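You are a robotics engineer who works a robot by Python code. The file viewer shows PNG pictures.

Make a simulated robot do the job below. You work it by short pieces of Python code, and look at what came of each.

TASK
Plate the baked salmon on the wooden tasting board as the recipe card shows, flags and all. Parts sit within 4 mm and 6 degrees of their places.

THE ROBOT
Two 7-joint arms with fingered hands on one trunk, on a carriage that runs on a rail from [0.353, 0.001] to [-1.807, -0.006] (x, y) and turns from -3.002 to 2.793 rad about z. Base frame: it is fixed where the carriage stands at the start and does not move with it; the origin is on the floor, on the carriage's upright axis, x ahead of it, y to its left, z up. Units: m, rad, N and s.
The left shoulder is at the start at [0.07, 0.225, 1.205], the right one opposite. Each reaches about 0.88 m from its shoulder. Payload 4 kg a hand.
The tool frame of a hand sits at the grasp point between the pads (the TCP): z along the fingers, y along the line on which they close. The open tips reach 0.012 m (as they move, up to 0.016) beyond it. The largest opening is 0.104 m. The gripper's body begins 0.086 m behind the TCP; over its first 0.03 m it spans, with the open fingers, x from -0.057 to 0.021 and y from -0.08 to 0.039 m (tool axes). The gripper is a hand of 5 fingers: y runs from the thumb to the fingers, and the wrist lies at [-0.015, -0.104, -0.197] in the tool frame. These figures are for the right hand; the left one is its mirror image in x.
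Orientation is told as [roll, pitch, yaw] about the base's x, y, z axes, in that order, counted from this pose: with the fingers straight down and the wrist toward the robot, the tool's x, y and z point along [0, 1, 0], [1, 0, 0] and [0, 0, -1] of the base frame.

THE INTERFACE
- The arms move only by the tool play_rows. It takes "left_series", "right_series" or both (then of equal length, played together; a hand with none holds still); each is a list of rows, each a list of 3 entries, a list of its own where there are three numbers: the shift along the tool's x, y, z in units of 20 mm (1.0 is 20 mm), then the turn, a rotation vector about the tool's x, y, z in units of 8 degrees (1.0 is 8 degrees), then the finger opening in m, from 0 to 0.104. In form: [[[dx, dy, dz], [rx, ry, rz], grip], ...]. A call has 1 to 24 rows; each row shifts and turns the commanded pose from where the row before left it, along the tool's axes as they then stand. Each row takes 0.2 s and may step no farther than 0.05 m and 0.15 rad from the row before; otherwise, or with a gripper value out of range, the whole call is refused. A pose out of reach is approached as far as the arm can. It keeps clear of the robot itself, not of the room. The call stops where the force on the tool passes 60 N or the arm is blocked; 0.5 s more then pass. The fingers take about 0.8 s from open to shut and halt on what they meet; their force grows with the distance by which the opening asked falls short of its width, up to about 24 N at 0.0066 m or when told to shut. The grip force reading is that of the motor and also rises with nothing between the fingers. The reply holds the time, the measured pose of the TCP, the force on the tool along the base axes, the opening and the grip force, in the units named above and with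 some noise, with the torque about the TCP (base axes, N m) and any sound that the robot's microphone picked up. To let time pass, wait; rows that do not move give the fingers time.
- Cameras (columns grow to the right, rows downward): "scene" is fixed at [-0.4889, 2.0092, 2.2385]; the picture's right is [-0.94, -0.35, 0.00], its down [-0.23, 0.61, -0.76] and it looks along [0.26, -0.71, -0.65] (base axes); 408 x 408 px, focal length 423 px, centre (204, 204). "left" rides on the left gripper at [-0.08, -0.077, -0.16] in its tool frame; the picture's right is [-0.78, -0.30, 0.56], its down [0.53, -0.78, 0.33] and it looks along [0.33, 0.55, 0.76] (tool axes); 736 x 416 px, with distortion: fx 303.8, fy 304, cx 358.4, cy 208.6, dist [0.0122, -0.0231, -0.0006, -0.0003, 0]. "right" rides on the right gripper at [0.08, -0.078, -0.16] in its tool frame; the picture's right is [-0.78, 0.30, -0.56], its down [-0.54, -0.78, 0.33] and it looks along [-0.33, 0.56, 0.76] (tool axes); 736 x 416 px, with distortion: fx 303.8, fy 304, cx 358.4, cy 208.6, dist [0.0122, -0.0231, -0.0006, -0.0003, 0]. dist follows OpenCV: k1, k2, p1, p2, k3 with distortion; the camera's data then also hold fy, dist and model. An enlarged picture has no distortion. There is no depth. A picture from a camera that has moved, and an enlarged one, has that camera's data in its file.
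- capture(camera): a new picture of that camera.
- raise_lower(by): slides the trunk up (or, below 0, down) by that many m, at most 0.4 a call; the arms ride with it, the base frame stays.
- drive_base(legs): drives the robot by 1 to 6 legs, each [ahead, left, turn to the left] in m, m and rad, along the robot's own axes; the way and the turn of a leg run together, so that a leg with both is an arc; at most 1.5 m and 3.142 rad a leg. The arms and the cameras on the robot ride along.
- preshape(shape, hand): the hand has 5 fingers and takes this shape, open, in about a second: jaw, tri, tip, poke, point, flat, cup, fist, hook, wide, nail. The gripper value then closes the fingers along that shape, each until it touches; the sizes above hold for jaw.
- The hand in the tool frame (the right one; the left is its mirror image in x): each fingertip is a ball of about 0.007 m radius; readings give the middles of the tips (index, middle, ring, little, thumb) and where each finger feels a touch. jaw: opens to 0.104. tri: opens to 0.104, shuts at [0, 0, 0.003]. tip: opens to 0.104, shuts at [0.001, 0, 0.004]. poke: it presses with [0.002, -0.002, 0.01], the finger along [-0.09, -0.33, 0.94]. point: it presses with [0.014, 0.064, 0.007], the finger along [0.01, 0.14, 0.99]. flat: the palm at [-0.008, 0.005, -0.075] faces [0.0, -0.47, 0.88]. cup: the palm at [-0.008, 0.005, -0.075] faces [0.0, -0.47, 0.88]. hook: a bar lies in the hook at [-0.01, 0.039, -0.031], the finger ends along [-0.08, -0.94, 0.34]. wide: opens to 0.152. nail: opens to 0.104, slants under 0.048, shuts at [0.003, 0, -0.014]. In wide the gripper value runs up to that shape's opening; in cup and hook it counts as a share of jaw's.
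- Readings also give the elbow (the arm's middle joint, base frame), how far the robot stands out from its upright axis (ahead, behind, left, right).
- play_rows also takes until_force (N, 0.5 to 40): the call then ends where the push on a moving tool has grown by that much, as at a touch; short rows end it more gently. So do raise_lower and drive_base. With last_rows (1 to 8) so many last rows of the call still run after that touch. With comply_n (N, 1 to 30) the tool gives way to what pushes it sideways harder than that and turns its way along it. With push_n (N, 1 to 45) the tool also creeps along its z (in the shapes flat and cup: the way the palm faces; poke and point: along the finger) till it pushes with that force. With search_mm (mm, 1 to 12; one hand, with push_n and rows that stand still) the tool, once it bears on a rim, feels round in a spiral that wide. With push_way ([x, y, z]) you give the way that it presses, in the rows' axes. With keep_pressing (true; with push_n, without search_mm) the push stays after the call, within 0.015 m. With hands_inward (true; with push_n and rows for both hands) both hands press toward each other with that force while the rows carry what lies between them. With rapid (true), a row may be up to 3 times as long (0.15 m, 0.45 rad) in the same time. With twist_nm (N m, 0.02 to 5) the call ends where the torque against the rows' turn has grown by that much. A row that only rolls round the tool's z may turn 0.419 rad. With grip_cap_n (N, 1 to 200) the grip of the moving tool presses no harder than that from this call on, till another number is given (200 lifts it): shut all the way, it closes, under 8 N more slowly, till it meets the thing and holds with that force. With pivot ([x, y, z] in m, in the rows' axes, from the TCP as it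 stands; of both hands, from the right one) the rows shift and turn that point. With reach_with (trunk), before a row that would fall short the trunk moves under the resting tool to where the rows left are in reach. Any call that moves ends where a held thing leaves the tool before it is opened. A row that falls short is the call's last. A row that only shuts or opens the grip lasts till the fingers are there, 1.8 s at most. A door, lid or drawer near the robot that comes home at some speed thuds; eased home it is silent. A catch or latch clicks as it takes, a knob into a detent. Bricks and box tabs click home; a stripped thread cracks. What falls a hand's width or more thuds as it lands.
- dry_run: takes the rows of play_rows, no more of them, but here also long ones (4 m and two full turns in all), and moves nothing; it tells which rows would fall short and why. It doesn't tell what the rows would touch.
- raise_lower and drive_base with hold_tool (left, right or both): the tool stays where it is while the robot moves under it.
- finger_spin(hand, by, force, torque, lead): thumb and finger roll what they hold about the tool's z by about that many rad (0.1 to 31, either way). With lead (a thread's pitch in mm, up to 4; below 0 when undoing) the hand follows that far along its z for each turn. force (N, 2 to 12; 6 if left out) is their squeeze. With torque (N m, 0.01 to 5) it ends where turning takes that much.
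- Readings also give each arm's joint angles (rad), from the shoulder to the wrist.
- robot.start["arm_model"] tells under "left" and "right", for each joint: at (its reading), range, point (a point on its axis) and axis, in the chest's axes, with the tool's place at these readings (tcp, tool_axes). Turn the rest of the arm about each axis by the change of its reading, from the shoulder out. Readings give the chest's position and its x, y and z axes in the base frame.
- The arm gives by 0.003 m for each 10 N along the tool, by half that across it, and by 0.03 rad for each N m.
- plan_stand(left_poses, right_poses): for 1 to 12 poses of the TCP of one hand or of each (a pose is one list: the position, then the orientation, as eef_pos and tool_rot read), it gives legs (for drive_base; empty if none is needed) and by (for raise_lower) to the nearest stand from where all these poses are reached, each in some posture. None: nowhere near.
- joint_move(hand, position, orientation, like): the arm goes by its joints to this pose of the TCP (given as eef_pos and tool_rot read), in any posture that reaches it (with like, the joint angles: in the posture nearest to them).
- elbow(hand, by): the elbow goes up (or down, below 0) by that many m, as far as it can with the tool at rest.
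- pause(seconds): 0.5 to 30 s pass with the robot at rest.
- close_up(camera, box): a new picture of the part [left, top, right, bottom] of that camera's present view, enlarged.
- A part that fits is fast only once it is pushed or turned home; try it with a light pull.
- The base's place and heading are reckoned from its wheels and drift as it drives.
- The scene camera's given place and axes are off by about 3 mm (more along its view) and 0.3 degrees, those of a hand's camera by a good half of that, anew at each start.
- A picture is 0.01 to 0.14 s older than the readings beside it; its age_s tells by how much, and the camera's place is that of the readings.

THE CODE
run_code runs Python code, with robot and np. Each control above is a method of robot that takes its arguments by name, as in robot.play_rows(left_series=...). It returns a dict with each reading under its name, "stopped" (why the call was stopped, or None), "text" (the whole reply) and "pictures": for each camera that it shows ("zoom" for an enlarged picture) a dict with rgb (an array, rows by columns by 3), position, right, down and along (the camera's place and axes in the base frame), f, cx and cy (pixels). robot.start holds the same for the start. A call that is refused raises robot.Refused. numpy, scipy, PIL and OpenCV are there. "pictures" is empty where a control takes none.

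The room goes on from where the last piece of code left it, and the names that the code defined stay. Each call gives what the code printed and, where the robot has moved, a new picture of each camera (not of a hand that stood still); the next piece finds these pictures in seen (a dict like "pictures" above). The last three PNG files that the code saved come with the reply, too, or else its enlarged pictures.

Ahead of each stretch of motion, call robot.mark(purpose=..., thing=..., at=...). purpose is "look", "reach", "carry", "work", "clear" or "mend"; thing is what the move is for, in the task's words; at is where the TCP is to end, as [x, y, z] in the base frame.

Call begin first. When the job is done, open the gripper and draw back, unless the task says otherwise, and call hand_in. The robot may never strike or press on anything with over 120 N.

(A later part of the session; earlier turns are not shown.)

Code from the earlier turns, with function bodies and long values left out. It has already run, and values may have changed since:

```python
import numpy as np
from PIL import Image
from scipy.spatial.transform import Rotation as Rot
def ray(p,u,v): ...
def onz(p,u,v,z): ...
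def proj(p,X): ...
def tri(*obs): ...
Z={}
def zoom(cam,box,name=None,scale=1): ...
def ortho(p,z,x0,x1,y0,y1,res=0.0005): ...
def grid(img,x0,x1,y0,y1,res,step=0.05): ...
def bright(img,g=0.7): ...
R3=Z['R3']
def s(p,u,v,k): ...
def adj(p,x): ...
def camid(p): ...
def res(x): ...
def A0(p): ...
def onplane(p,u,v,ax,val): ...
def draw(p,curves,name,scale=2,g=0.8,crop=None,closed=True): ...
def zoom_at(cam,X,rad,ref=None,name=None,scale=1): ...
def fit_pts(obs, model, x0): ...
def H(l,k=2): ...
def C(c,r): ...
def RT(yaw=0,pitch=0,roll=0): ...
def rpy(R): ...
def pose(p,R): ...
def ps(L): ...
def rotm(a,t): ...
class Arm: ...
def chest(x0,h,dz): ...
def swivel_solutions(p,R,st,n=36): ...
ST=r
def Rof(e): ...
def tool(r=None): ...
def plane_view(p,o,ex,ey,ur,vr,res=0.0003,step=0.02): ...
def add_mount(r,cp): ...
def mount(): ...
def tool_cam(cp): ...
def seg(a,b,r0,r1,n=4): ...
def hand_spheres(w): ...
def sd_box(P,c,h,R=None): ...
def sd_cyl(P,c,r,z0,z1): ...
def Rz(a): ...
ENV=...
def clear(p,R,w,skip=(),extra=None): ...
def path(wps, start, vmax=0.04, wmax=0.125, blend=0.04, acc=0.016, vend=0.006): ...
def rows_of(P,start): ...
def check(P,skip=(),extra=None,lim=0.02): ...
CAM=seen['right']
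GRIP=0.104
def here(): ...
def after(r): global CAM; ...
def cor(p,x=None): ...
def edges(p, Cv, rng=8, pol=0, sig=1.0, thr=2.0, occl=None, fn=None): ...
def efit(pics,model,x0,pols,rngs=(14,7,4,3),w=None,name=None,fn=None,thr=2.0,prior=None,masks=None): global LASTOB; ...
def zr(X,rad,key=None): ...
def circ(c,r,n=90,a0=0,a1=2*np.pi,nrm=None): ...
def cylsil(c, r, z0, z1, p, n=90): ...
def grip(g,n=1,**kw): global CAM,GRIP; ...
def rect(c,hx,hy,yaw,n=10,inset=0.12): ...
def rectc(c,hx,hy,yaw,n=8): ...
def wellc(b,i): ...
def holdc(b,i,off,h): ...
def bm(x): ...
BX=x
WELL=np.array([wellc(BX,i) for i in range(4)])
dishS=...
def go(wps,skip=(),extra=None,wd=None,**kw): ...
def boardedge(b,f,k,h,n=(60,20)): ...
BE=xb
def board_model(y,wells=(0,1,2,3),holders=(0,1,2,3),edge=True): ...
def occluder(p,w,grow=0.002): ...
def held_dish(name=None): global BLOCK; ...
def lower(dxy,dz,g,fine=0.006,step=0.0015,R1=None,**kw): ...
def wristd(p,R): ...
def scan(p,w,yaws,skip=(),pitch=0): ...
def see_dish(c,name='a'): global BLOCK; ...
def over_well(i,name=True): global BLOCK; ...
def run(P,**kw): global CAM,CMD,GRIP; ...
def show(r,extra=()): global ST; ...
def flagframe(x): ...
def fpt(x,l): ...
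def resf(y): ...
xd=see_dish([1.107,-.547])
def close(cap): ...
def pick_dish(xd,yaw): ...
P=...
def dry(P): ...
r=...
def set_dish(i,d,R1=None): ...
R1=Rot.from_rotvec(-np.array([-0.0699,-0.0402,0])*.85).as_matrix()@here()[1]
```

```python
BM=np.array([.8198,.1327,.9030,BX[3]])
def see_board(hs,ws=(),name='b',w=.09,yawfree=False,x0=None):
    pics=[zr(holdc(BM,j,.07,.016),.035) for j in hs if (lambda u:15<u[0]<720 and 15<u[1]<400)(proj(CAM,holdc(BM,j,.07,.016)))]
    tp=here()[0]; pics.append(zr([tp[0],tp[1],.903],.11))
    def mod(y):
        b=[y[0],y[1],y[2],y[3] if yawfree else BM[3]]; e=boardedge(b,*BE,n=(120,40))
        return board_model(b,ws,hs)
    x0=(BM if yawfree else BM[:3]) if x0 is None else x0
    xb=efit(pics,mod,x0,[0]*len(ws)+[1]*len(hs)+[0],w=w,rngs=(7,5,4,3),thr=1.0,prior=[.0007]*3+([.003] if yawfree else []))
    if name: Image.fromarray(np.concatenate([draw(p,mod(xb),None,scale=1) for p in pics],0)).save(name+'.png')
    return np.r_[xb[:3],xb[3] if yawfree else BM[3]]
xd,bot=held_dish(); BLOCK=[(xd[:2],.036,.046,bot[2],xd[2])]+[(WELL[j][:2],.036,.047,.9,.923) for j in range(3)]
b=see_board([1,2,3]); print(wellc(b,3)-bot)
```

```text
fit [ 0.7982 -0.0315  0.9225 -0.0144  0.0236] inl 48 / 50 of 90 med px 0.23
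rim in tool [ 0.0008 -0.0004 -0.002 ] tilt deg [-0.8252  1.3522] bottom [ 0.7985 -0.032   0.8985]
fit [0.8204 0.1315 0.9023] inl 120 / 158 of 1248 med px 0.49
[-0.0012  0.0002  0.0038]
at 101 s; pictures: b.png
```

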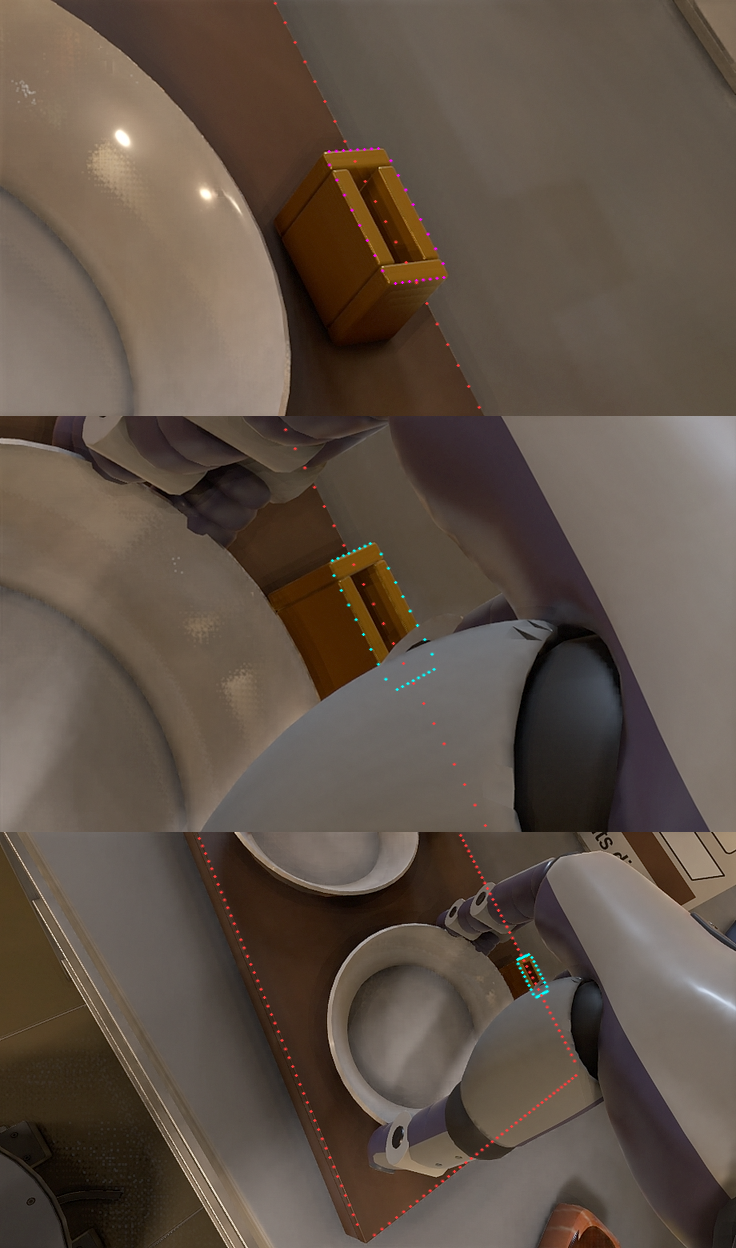

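```python
robot.mark(purpose='clear',thing='dish',at=[*WELL[3][:2],0.97]); r=grip(.104); ENV['W4']=('cyl',WELL[3][:2],.046,.9,.922)
BLOCK=[]
def rice_sil(x,p,n=90): return cylsil(x,.0278,x[2]+.001,x[2]+.0150,p,n)
RICE={}
for k,p,c,zb in [('RB',Z['RB'],(.957,-.168),.8895),('RC',Z['RC_d2'],(1.0,-.297),.8895),('RD',R3,(.993,-.483),.8895)]:
    x=efit(p,lambda y:[rice_sil([y[0],y[1],zb],p)],c,[0],rngs=(25,14,7,4)); RICE[k]=np.r_[x,zb]; ENV[k]=('cyl',x,.028,zb,zb+.018)
RICE['RA']=np.array([.9885,-.0555,.8838])
for k,c in dict(cuc=(.921,-.259),rad=(1.007,-.422),lem=(.736,-.153),oni=(1.221,-.408)).items(): ENV[k]=('cyl',c,.017,.884,.903 if k in('cuc','rad') else .895)
ENV['tray']=('box',(.80,-.363,.90),(.065,.155,.02)); ENV['soyS']=('box',(.797,-.168,.895),(.026,.018,.012),Rz(12))
print('RA');scan(RICE['RA']+[0,0,.018],.072,range(-75,76,15),['RA'])
```

```text
t 106.4 stop None pos [0.7986, -0.0316, 0.9208] rpy [ 3.6 -0.1 32.1] F [-1.1, 0.3, 0.7] w 0.0973 gf 0.1 elbow [0.559, -0.3833, 1.1436]
    right_mean force: [-0.03, -0.06, -0.02]
    right_fingertips: [[0.0084, 0.0574, 0.0028], [-0.0079, 0.0591, 0.0042], [-0.0249, -0.0065, -0.0543], [-0.0366, -0.0082, -0.0608], [-0.0003, -0.0597, 0.0017]]
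fit [ 0.9569 -0.1699] inl 76 / 90 of 90 med px 0.37
fit [ 1.0052 -0.2991] inl 39 / 90 of 90 med px 1.42
fit [ 1.0026 -0.4896] inl 78 / 78 of 90 med px 0.24
RA
-75 wrist 0.536 [('card', 23), ('RB', 38), ('h4', 73)]
-60 wrist 0.513 [('card', 13), ('RB', 45), ('h4', 79)]
-45 wrist 0.492 [('card', 4), ('RB', 44), ('h4', 77)]
-30 wrist 0.475 [('card', 0), ('RB', 44), ('h4', 70)]
-15 wrist 0.463 [('card', -3), ('RB', 49), ('h4', 67)]
0 wrist 0.458 [('card', -3), ('RB', 54), ('h4', 67)]
15 wrist 0.460 [('card', -3), ('RB', 59), ('h4', 70)]
30 wrist 0.469 [('card', -2), ('RB', 57), ('h4', 76)]
45 wrist 0.484 [('card', 3), ('RB', 48), ('h4', 85)]
60 wrist 0.504 [('card', 9), ('RB', 42), ('cardstand', 90)]
75 wrist 0.526 [('card', 11), ('RB', 40), ('cardstand', 90)]
at 108 s; pictures: scene, right
```

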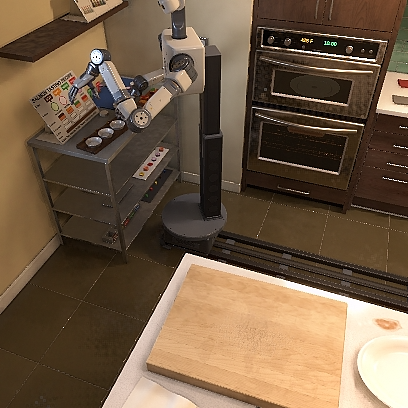

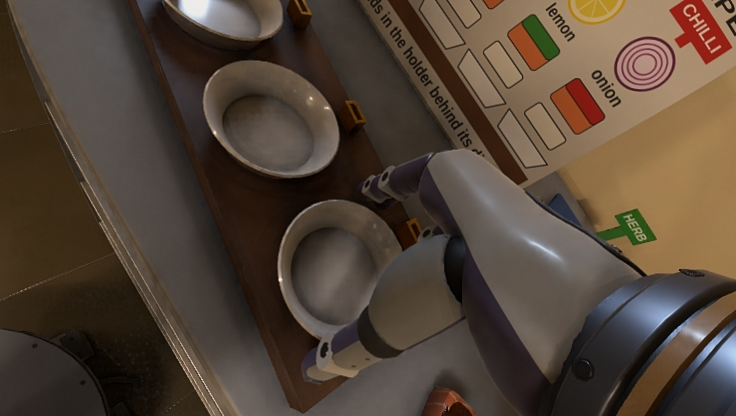

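```python
RCMD=None
def here():
    p,R=tool_cam(CAM); return (p,R if RCMD is None else RCMD,GRIP)
def run(P,**kw):
    global CAM,GRIP,RCMD
    rows=rows_of(P,here())
    for i in range(0,len(rows),24):
        r=robot.play_rows(right_series=rows[i:i+24],**kw)
        if r['stopped']: break
    GRIP=P[-1][2]; after(r); p,R=tool_cam(CAM); e=Rot.from_matrix(R@P[-1][1].T).as_rotvec()
    RCMD=R if np.linalg.norm(e)>.015 else Rot.from_rotvec(.3*e).as_matrix()@P[-1][1]
    print('   err mm',((p-P[-1][0])*1000).round(1),'deg',np.degrees(e).round(2)); return r
def see_rice(c,name='a',w=.07):
    global BLOCK
    BLOCK=[]; p=zr(np.array(c)+[0,0,.009],.04)
    return efit(p,lambda y:[rice_sil(y,p)],c,[0],w=w,name=name,rngs=(30,20,12,7,4,3))
c=RICE['RA']; p0=here()[0]
P=go([(p0+[0,0,.04],RT(32),.104),([.93,-.05,.975],RT(55),.08),([c[0]-.002,c[1],.96],RT(65),.07),([c[0],c[1],.93],RT(65),.07)]); 
robot.mark(purpose='reach',thing='rice cake',at=[c[0],c[1],.902])
if dry(P): r=run(P); xr=see_rice(c); print(ST['right_fingertips'])
```

```text
10 rows; near: {'board': (11, 0), 'h4': (16, 0), 'W4': (5, 0)}
every row is in reach | wrist 0.305..0.496
t 111.1 stop None pos [0.986, -0.0563, 0.9293] rpy [ 0.4  0.1 65. ] F [0.0, -0.3, 0.0] w 0.0704 gf 0.0 elbow [0.7246, -0.3616, 1.2038]
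   err mm [-2.2 -1.5 -1.5] deg [ 0.07  0.52 -0.02]
fit [ 0.9878 -0.0553  0.8818] inl 82 / 82 of 90 med px 0.24
[[0.0093, 0.0426, 0.0037], [-0.0091, 0.0426, 0.0041], [-0.0256, -0.007, -0.056], [-0.0366, -0.0082, -0.0608], [-0.0004, -0.043, 0.0036]]
at 111 s; pictures: scene, right, a.png
```

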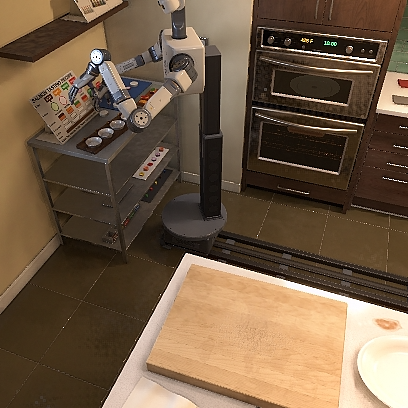

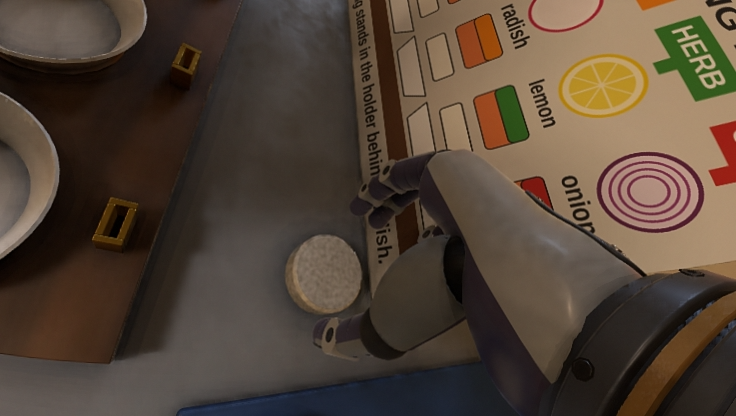

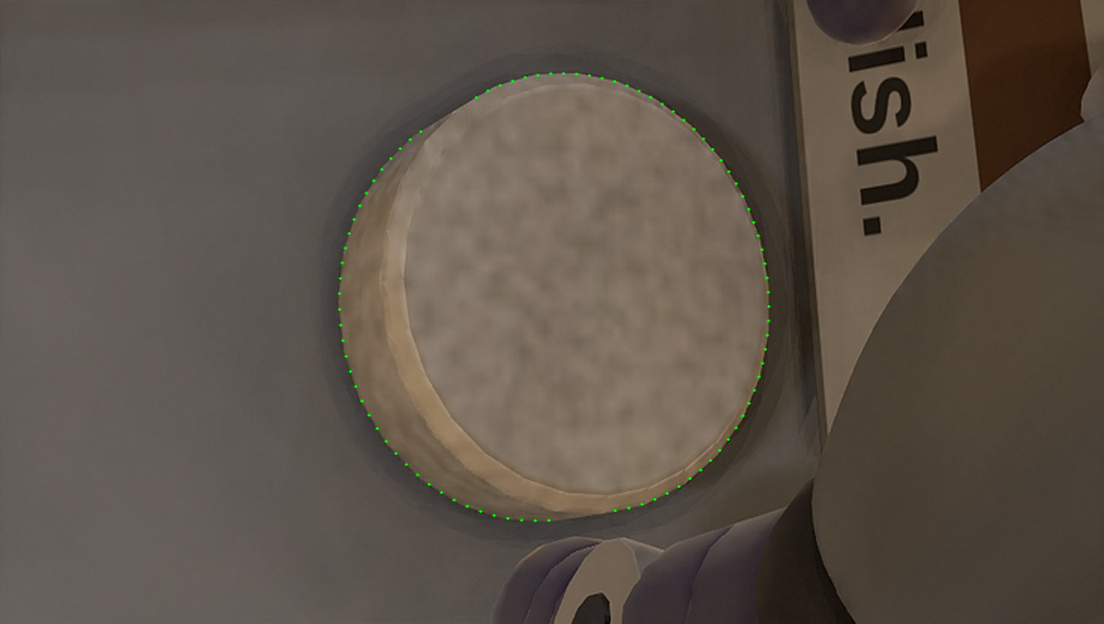

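```python
TOFF=np.array([0,.001,0])   # where a centred thing appears in the tool frame by the camera
def pick_at(c,z,yaw,w,cap,skip=()):
    R=RT(yaw); q=np.array([c[0],c[1],z])-R@TOFF; p0=here()[0]
    P=go([([q[0],q[1],min(z+.014,(z+p0[2])/2)],R,w),(q,R,w)],vmax=.012,acc=.007,vend=.003,blend=.006,skip=skip)
    if not dry(P): return False
    r=run(P)
    if r['stopped']: return False
    r=close(cap); return r['right_grip_force']>.7*cap and 'right_touch' in r['text']
def tilt_sil(x,p,r,z0,z1,n=90):
    Rr=Rot.from_rotvec([-x[4],x[3],0]).as_matrix(); q=dict(position=Rr.T@(p['position']-x[:3]))
    return x[:3]+cylsil([0,0],r,z0,z1,q,n)@Rr.T
def rice_model(x,p):
    Rr=Rot.from_rotvec([-x[4],x[3],0]).as_matrix()
    return [tilt_sil(x,p,.0278,.001,.015), x[:3]+circ([0,0,.0173],.0253)@Rr.T]
def held_rice(name='a'):
    global BLOCK
    BLOCK=[]; tp,R=tool_cam(CAM); p=zr(tp+[0,0,-.008],.036); c=tp+R@TOFF-[0,0,.0165]
    x=efit(p,lambda y:[rice_sil(y,p)],c,[0],w=.055,rngs=(20,12,7,4,3))
    x=efit(p,lambda y:rice_model(y,p)[:1],[*x,0,0],[0],w=.055,rngs=(5,4,3),prior=[.002,.002,.002,.02,.02])
    if name: draw(p,rice_model(x,p),name,scale=1.5)
    print('rice in tool',R.T@(x[:3]-tp),'tilt',np.degrees(x[3:])); return x
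def see_placed_dish(i,block=(),name='b',w=.055):
    global BLOCK
    BLOCK=list(block); c=wellc(BM,i)+[0,0,.019]; p=zr(c,.055)
    return efit(p,lambda x:[circ(x[:3],.046,120)],c,[1],w=w,name=name,rngs=(16,10,6,4,3))
riceS=np.array([[.02*np.cos(t),.02*np.sin(t),.009,.008] for t in np.arange(0,6.28,.6)])
if pick_at(xr,xr[2]+.0165,65,.07,4.5):
    del ENV['RA']; x=held_rice('c')
    robot.mark(purpose='carry',thing='rice cake',at=[*WELL[0][:2],0.922])
    p0=here()[0]; q=wellc(BM,0)
    P=go([(p0+[0,0,.04],RT(65),0),([.93,.04,.975],RT(58),0),([q[0],q[1],.975],RT(45),0),([q[0],q[1],.948],RT(45),0)],extra=riceS,wd=.055,vmax=.035,acc=.012)
    if dry(P):
        r=run(P); x=held_rice(); xd=see_placed_dish(0,[(x[:2],.029,.029,x[2],x[2]+.018)]); print('delta',xd-x[:3])
```

```text
5 rows; near: {'table': (2, 4), 'card': (10, 4), 'RA': (5, 4)}
every row is in reach | wrist 0.497..0.512
t 112.4 stop None pos [0.9885, -0.0531, 0.9003] rpy [ 0.4  0.1 64.9] F [0.3, 0.4, 0.2] w 0.0704 gf 0.0 elbow [0.7231, -0.35, 1.1912]
   err mm [2.  1.9 1.2] deg [-0.04  0.24 -0.06]
t 114.0 stop None pos [0.9886, -0.0535, 0.9006] rpy [ 0.4  0.1 64.9] F [0.8, 0.3, 0.5] w 0.0461 gf 4.2 elbow [0.7231, -0.35, 1.1912]
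    right_mean force: [0.08, 0.13, -0.13]
    right_fingertips: [[0.0083, 0.0299, 0.0035], [-0.009, 0.0279, 0.0037], [-0.025, -0.0071, -0.0585], [-0.0365, -0.0081, -0.0642], [0.0002, -0.034, 0.0026]]
    right_touch: [[0.0072, 0.0236, 0.0053], [-0.007, 0.0228, 0.0045], -, -, [0.0, -0.0283, 0.0037]]
fit [ 0.989  -0.0553  0.883 ] inl 48 / 54 of 90 med px 0.37
fit [ 0.9888 -0.0556  0.8834  0.0031  0.025 ] inl 52 / 60 of 90 med px 0.26
rice in tool [ 0.     -0.0012  0.0164] tilt [0.1772 1.4349]
17 rows; near: {'table': (4, 0), 'card': (12, 0), 'W1': (9, 16)}
every row is in reach | wrist 0.419..0.509
t 117.8 stop None pos [0.8417, 0.2978, 0.9489] rpy [ 0.2  0.1 45.4] F [0.5, -0.6, -0.5] w 0.0452 gf 4.7 elbow [0.7098, -0.0975, 1.0971]
    right_touch: [[0.0068, 0.023, 0.0048], [-0.0066, 0.0224, 0.0055], -, -, [0.0001, -0.0281, 0.0043]]
   err mm [-1.1  1.3  0.4] deg [0.13 0.12 0.41]
fit [0.8405 0.2964 0.9321] inl 49 / 53 of 90 med px 0.30
fit [ 0.8406  0.2963  0.9319 -0.0027  0.0236] inl 55 / 58 of 90 med px 0.25
rice in tool [-0.     -0.0015  0.0165] tilt [-0.153   1.3519]
fit [0.8428 0.2961 0.9211] inl 68 / 68 of 120 med px 0.01
delta [ 0.0022 -0.0002 -0.0109]
at 118 s; pictures: scene, right, c.png, a.png, b.png
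```

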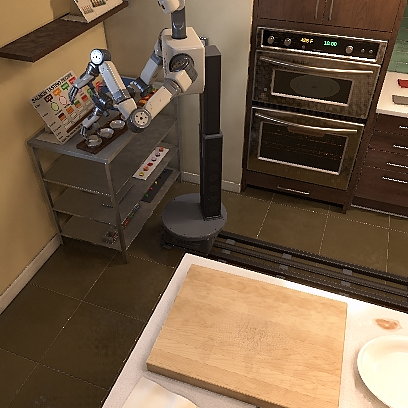

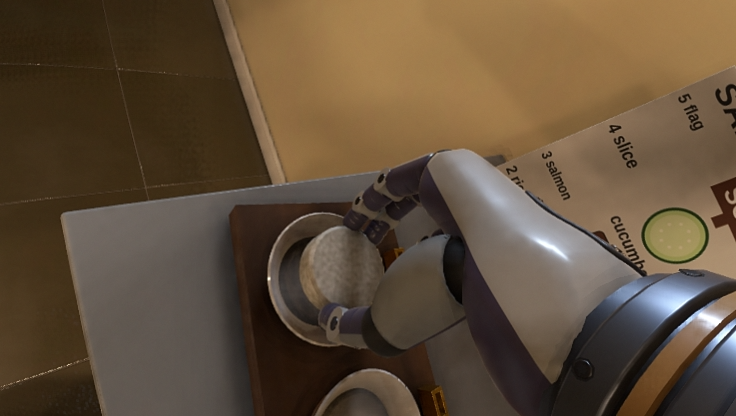

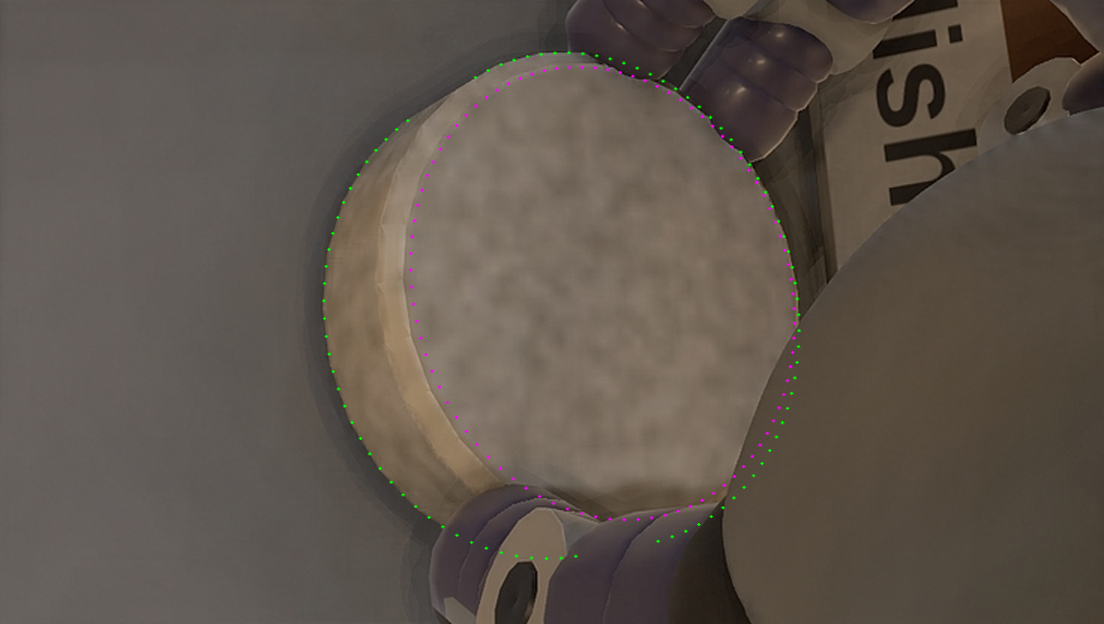

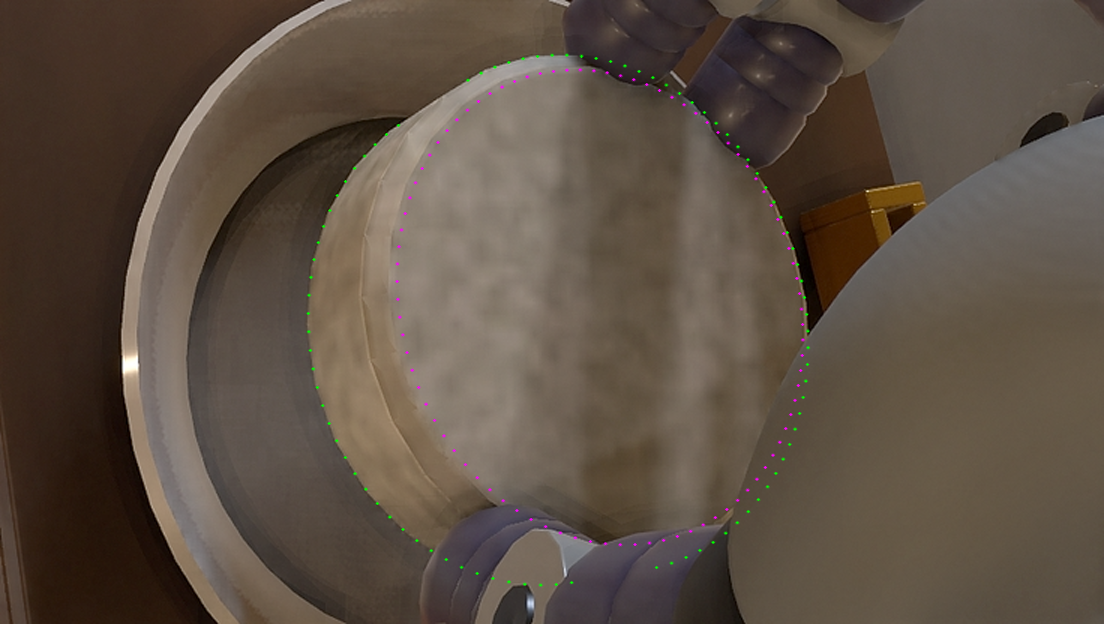

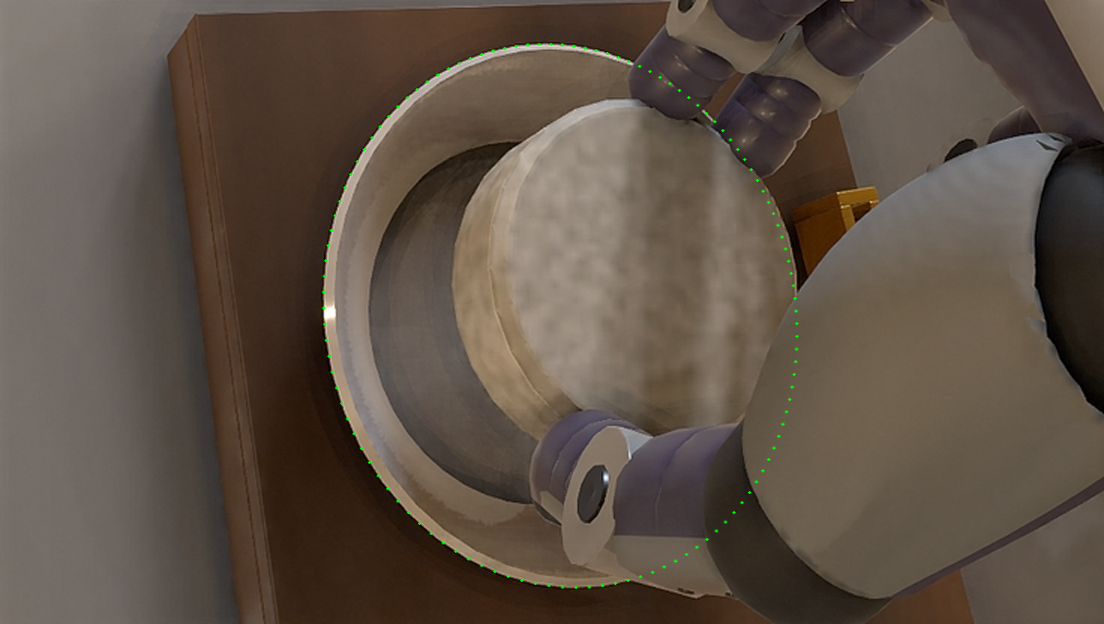

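```python
def set_rice(i,x,xd,bias=0.0):
    R=here()[1]; d=xd-x[:3]; dxy=d[:2]+bias*R[:2,1]
    r=lower(dxy,d[2]-.0203+.005,0,until_force=2.5)
    x=held_rice('c'); xd=see_placed_dish(i,[(x[:2],.029,.029,x[2],x[2]+.018)],name=None); d=xd-x[:3]; print('held: dish - rice',d,'above floor',x[2]-xd[2]+.0203)
    if np.hypot(*d[:2])>.003: return False
    robot.mark(purpose='clear',thing='rice cake',at=[*WELL[i][:2],0.97])
    grip(.060,n=2)
    x=held_rice(); xd=see_placed_dish(i,[(x[:2],.029,.029,x[2],x[2]+.018)]); d=xd-x[:3]; print('free: dish - rice',d,'in tool',R.T@d); return True
set_rice(0,x,xd,-.0005)
```

```text
t 120.4 stop stopped in row 9 (right hand): the force on the tool changed by as much as  pos [0.8443, 0.2953, 0.9231] rpy [ 0.2 -0.1 44.9] F [-0.6, -0.2, 0.8] w 0.0454 gf 4.2 elbow [0.7046, -0.0998, 1.0952]
    right_touch: [[0.0072, 0.0226, 0.0048], [-0.0079, 0.0277, 0.004], -, -, [0.0003, -0.0277, 0.004]]
   err mm [ 1.  -1.7  1.3] deg [ 0.05 -0.03 -0.28]
fit [0.843  0.294  0.9077] inl 46 / 54 of 90 med px 0.44
fit [ 0.8433  0.2939  0.9072 -0.0092  0.0325] inl 54 / 59 of 90 med px 0.26
rice in tool [-0.     -0.0018  0.0163] tilt [-0.5295  1.8611]
fit [0.8441 0.2954 0.9211] inl 68 / 72 of 120 med px 0.22
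held: dish - rice [0.0007 0.0015 0.0139] above floor 0.006382167076256953
t 122.5 stop None pos [0.8441, 0.2965, 0.9286] rpy [ 0.3 -0.5 44.9] F [-0.8, -0.3, 5.8] w 0.0576 gf 3.7 elbow [0.7077, -0.0976, 1.0923]
    right_mean force: [-0.9, -1.09, 4.44]
    right_fingertips: [[0.0073, 0.0342, 0.0036], [-0.0088, 0.0336, 0.0032], [-0.0253, -0.0073, -0.0567], [-0.0363, -0.0081, -0.0626], [-0.0003, -0.0358, 0.0017]]
    right_touch: [[0.0131, 0.0385, 0.0082], [-0.0132, 0.0407, 0.0071], -, -, [0.0042, -0.0447, 0.0071]]
fit [0.8504 0.297  0.9041] inl 31 / 38 of 90 med px 0.45
fit [ 0.8468  0.2969  0.909   0.061  -0.0685] inl 44 / 51 of 90 med px 0.42
rice in tool [-0.0021  0.0014  0.0191] tilt [ 3.4932 -3.9242]
fit [0.8442 0.2969 0.9209] inl 63 / 64 of 120 med px 0.05
free: dish - rice [-0.0026 -0.0001  0.0119] in tool [ 0.0018 -0.0019 -0.0119]
at 123 s; pictures: scene, right, c.png, a.png, b.png
```

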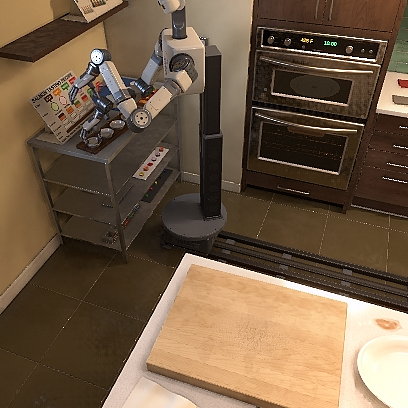

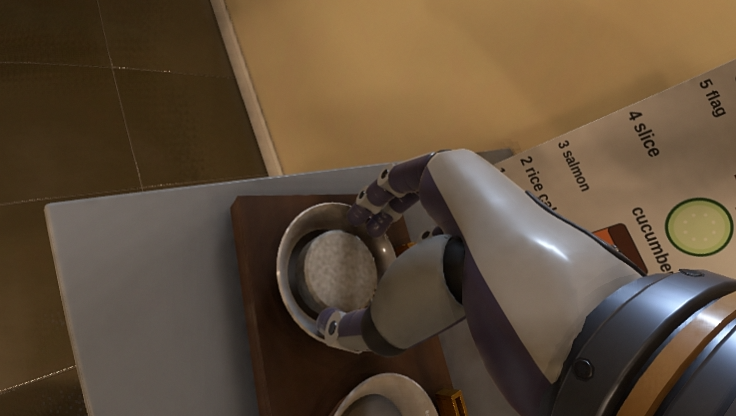

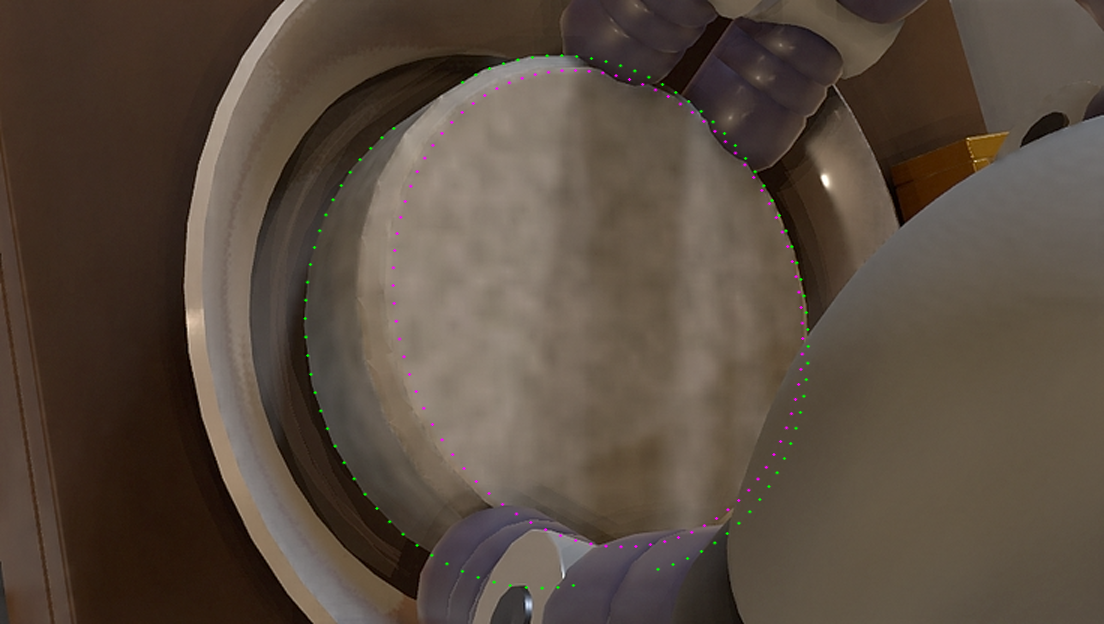

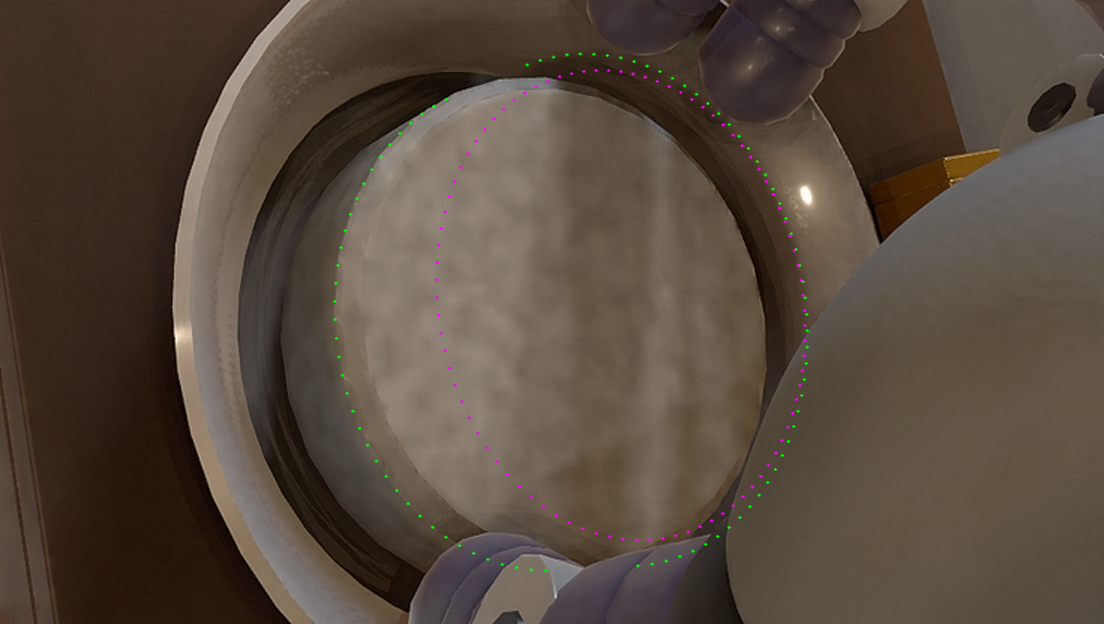

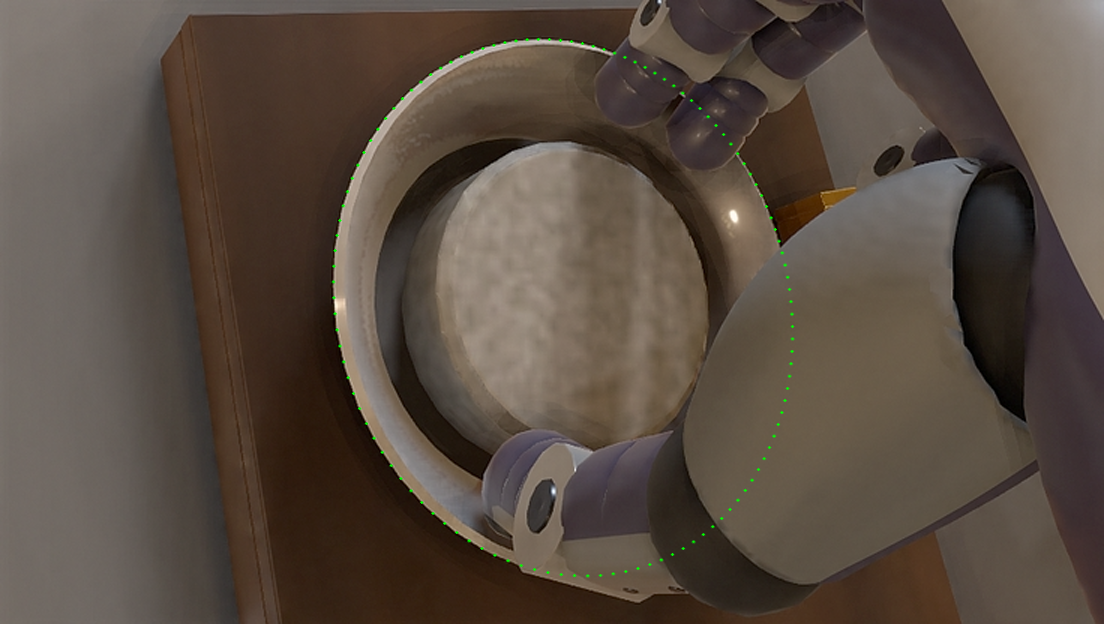

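```python
def see_rice_in(i,xd,w=.06,name='a',c0=None):
    global BLOCK
    BLOCK=[]; c=np.array([xd[0],xd[1],xd[2]-.0203]) if c0 is None else c0; p=zr(c+[0,0,.01],.04)
    far=lambda y:cylsil(y,.0278,y[2]+.001,y[2]+.015,p)
    x=efit(p,lambda y:[far(y)],c,[1],w=w,rngs=(20,12,7,4,3),thr=1.0,prior=[.002,.002,.0005])
    if name: draw(p,rice_model(np.r_[x,0,0],p),name,scale=1.5,g=.6)
    print('rice - dish',x-xd); return x
x=see_rice_in(0,xd:=see_placed_dish(0,name=None))
b=see_board([1],w=.06); print('dish-well',xd-wellc(b,0))
```

```text
fit [0.8442 0.2969 0.9209] inl 63 / 64 of 120 med px 0.03
fit [0.8443 0.2961 0.9025] inl 63 / 69 of 90 med px 0.23
rice - dish [ 0.     -0.0007 -0.0184]
fit [0.8201 0.133  0.9024] inl 83 / 99 of 352 med px 0.28
dish-well [0.001  0.0004 0.0185]
at 123 s; pictures: a.png, b.png
```

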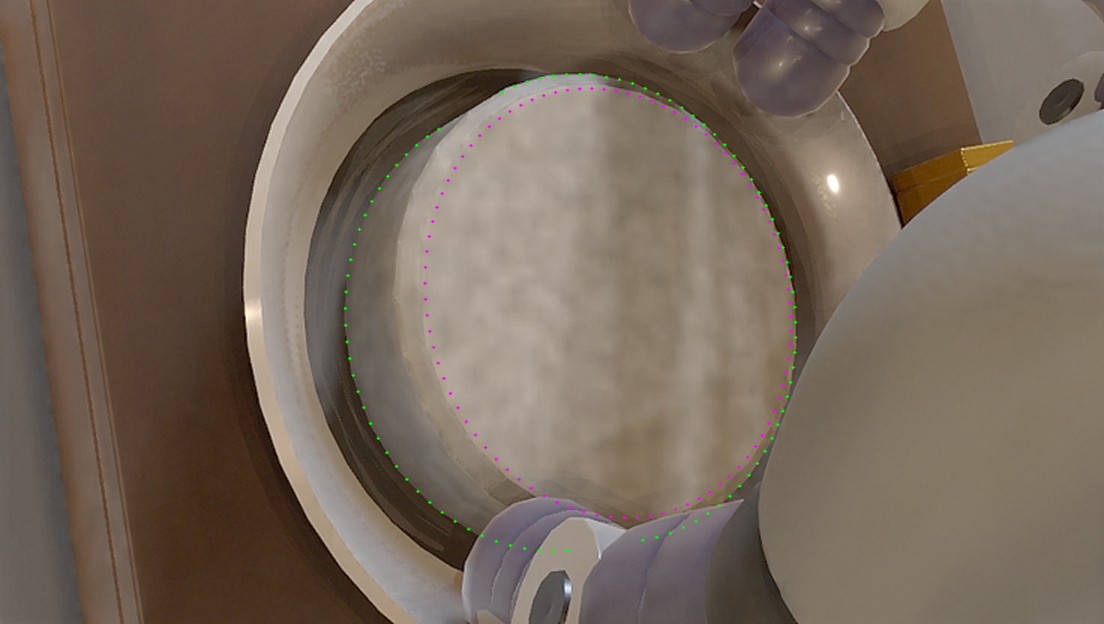

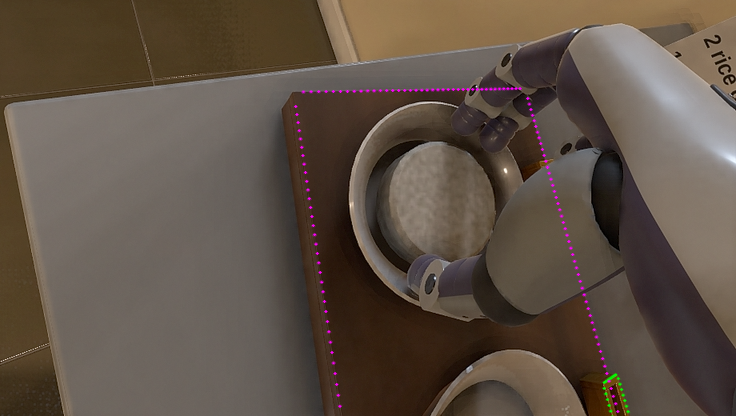

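```python
def to_hover(c,zh,yaw,w,w0,via=(),lift=.04,zt=.975,**kw):
    p0,Rr,_=here(); c=np.array(c[:2])
    P=go([(p0+[0,0,lift],Rr,w0)]+list(via)+[([c[0],c[1],zt],RT(yaw),w),([c[0],c[1],zh],RT(yaw),w)],**kw)
    if dry(P): return run(P)
c=RICE['RB']
robot.mark(purpose='reach',thing='rice cake',at=[c[0],c[1],.905])
r=to_hover(c,.94,25,.07,.06,lift=.045,zt=.98); xr=see_rice(c)
```

```text
17 rows; near: {'W1': (4, 0)}
every row is in reach | wrist 0.375..0.503
t 126.3 stop None pos [0.956, -0.1698, 0.9362] rpy [ 0.1 -0.1 25.2] F [-0.8, -1.1, 0.3] w 0.0691 gf 0.1 elbow [0.6641, -0.438, 1.2637]
   err mm [-1.5  0.1 -3.3] deg [0.18 0.16 0.07]
fit [ 0.9553 -0.1706  0.8909] inl 76 / 76 of 90 med px 0.23
at 126 s; pictures: scene, right, a.png
```

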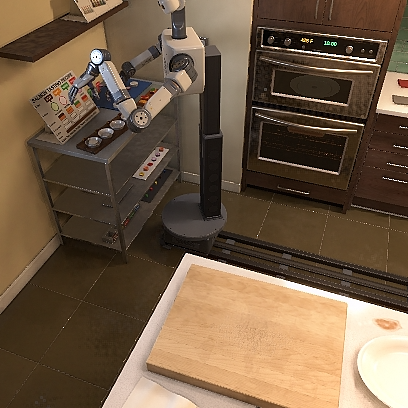

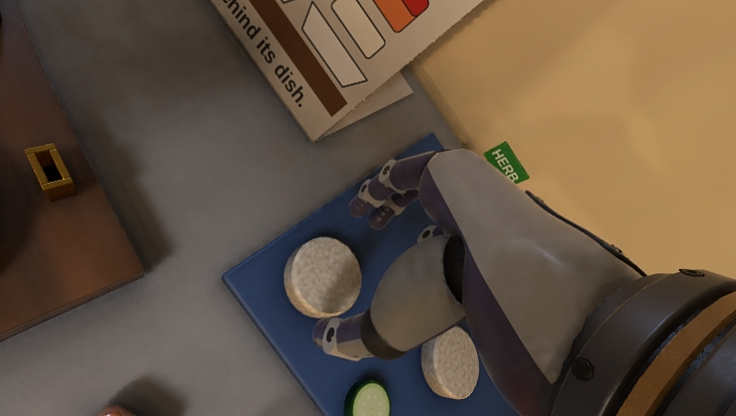

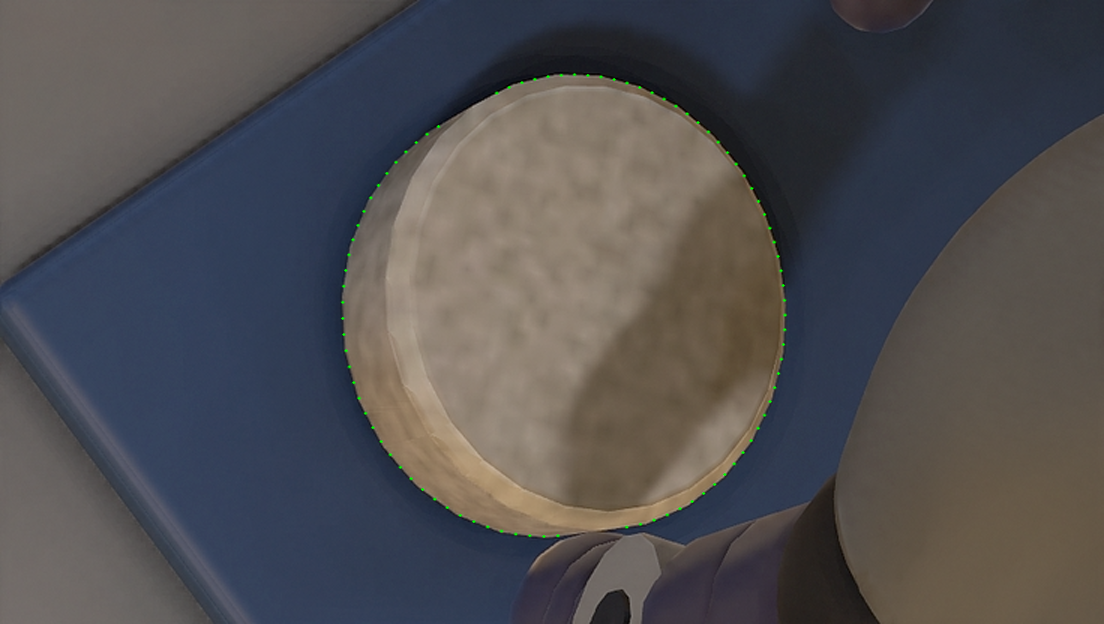

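```python
def carry_rice(i,yaw0,yaw1,via=()):
    robot.mark(purpose='carry',thing='rice cake',at=[*WELL[i][:2],0.925])
    p0=here()[0]; q=wellc(BM,i)
    P=go([(p0+[0,0,.04],RT(yaw0),0)]+list(via)+[([q[0],q[1],.975],RT(yaw1),0),([q[0],q[1],.948],RT(yaw1),0)],extra=riceS,wd=.055,vmax=.035,acc=.012)
    if dry(P):
        r=run(P); x=held_rice(); xd=see_placed_dish(i,[(x[:2],.029,.029,x[2],x[2]+.018)]); print('delta',xd-x[:3],'dish-well(avg frame)',xd-wellc(BM,i)); return x,xd
if pick_at(xr,.8903+.017,25,.07,4):
    del ENV['RB']; x,xd=carry_rice(1,25,30,[([.91,-.06,.975],RT(27),0)])
    d0=see_placed_dish(0,name=None); see_rice_in(0,d0,name='c')
```

```text
5 rows; near: {'table': (11, 4), 'mat': (5, 4), 'RB': (4, 4)}
every row is in reach | wrist 0.425..0.441
t 127.6 stop None pos [0.9565, -0.1721, 0.9051] rpy [ 0.1 -0.1 25.2] F [0.2, -0.2, 0.0] w 0.0691 gf 0.0 elbow [0.6596, -0.4319, 1.2402]
   err mm [ 1.9 -1.3 -1.6] deg [0.06 0.03 0.14]
t 129.2 stop None pos [0.9561, -0.1722, 0.9056] rpy [ 0.1 -0.1 25.2] F [0.5, 0.5, 0.5] w 0.0466 gf 3.4 elbow [0.6596, -0.4319, 1.2402]
    right_mean force: [0.07, 0.08, 0.12]
    right_fingertips: [[0.0089, 0.0288, 0.0043], [-0.0092, 0.0284, 0.0039], [-0.0235, -0.0065, -0.0577], [-0.0362, -0.0087, -0.0656], [0.0008, -0.0339, 0.0024]]
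    right_touch: [[0.0067, 0.024, 0.0049], [-0.0073, 0.023, 0.0047], -, -, [-0.0006, -0.0276, 0.004]]
16 rows; near: {'table': (11, 0), 'mat': (5, 0), 'W2': (9, 15)}
every row is in reach | wrist 0.353..0.439
t 132.9 stop None pos [0.8292, 0.1872, 0.9491] rpy [ 0.   0.1 29.8] F [0.0, 0.7, 0.2] w 0.047 gf 4.0 elbow [0.6794, -0.1849, 1.0792]
    right_touch: [[0.0069, 0.0244, 0.0038], [-0.0065, 0.0229, 0.0029], -, -, [0.0002, -0.0282, 0.0044]]
   err mm [ 1.9 -0.4  1. ] deg [ 0.08 -0.07 -0.24]
fit [0.8276 0.1871 0.9337] inl 51 / 59 of 90 med px 0.26
fit [0.8271 0.1871 0.9343 0.0156 0.0085] inl 58 / 63 of 90 med px 0.29
rice in tool [ 0.0014 -0.0018  0.0148] tilt [0.8949 0.4861]
fit [0.8284 0.1856 0.9223] inl 69 / 69 of 120 med px 0.01
delta [ 0.0012 -0.0014 -0.0119] dish-well(avg frame) [ 0.0009 -0.0015  0.0193]
fit [0.8443 0.2957 0.9223] inl 120 / 120 of 120 med px 0.25
fit [0.8444 0.2948 0.9039] inl 88 / 93 of 90 med px 0.24
rice - dish [ 0.     -0.0009 -0.0184]
at 133 s; pictures: scene, right, a.png, b.png, c.png
```

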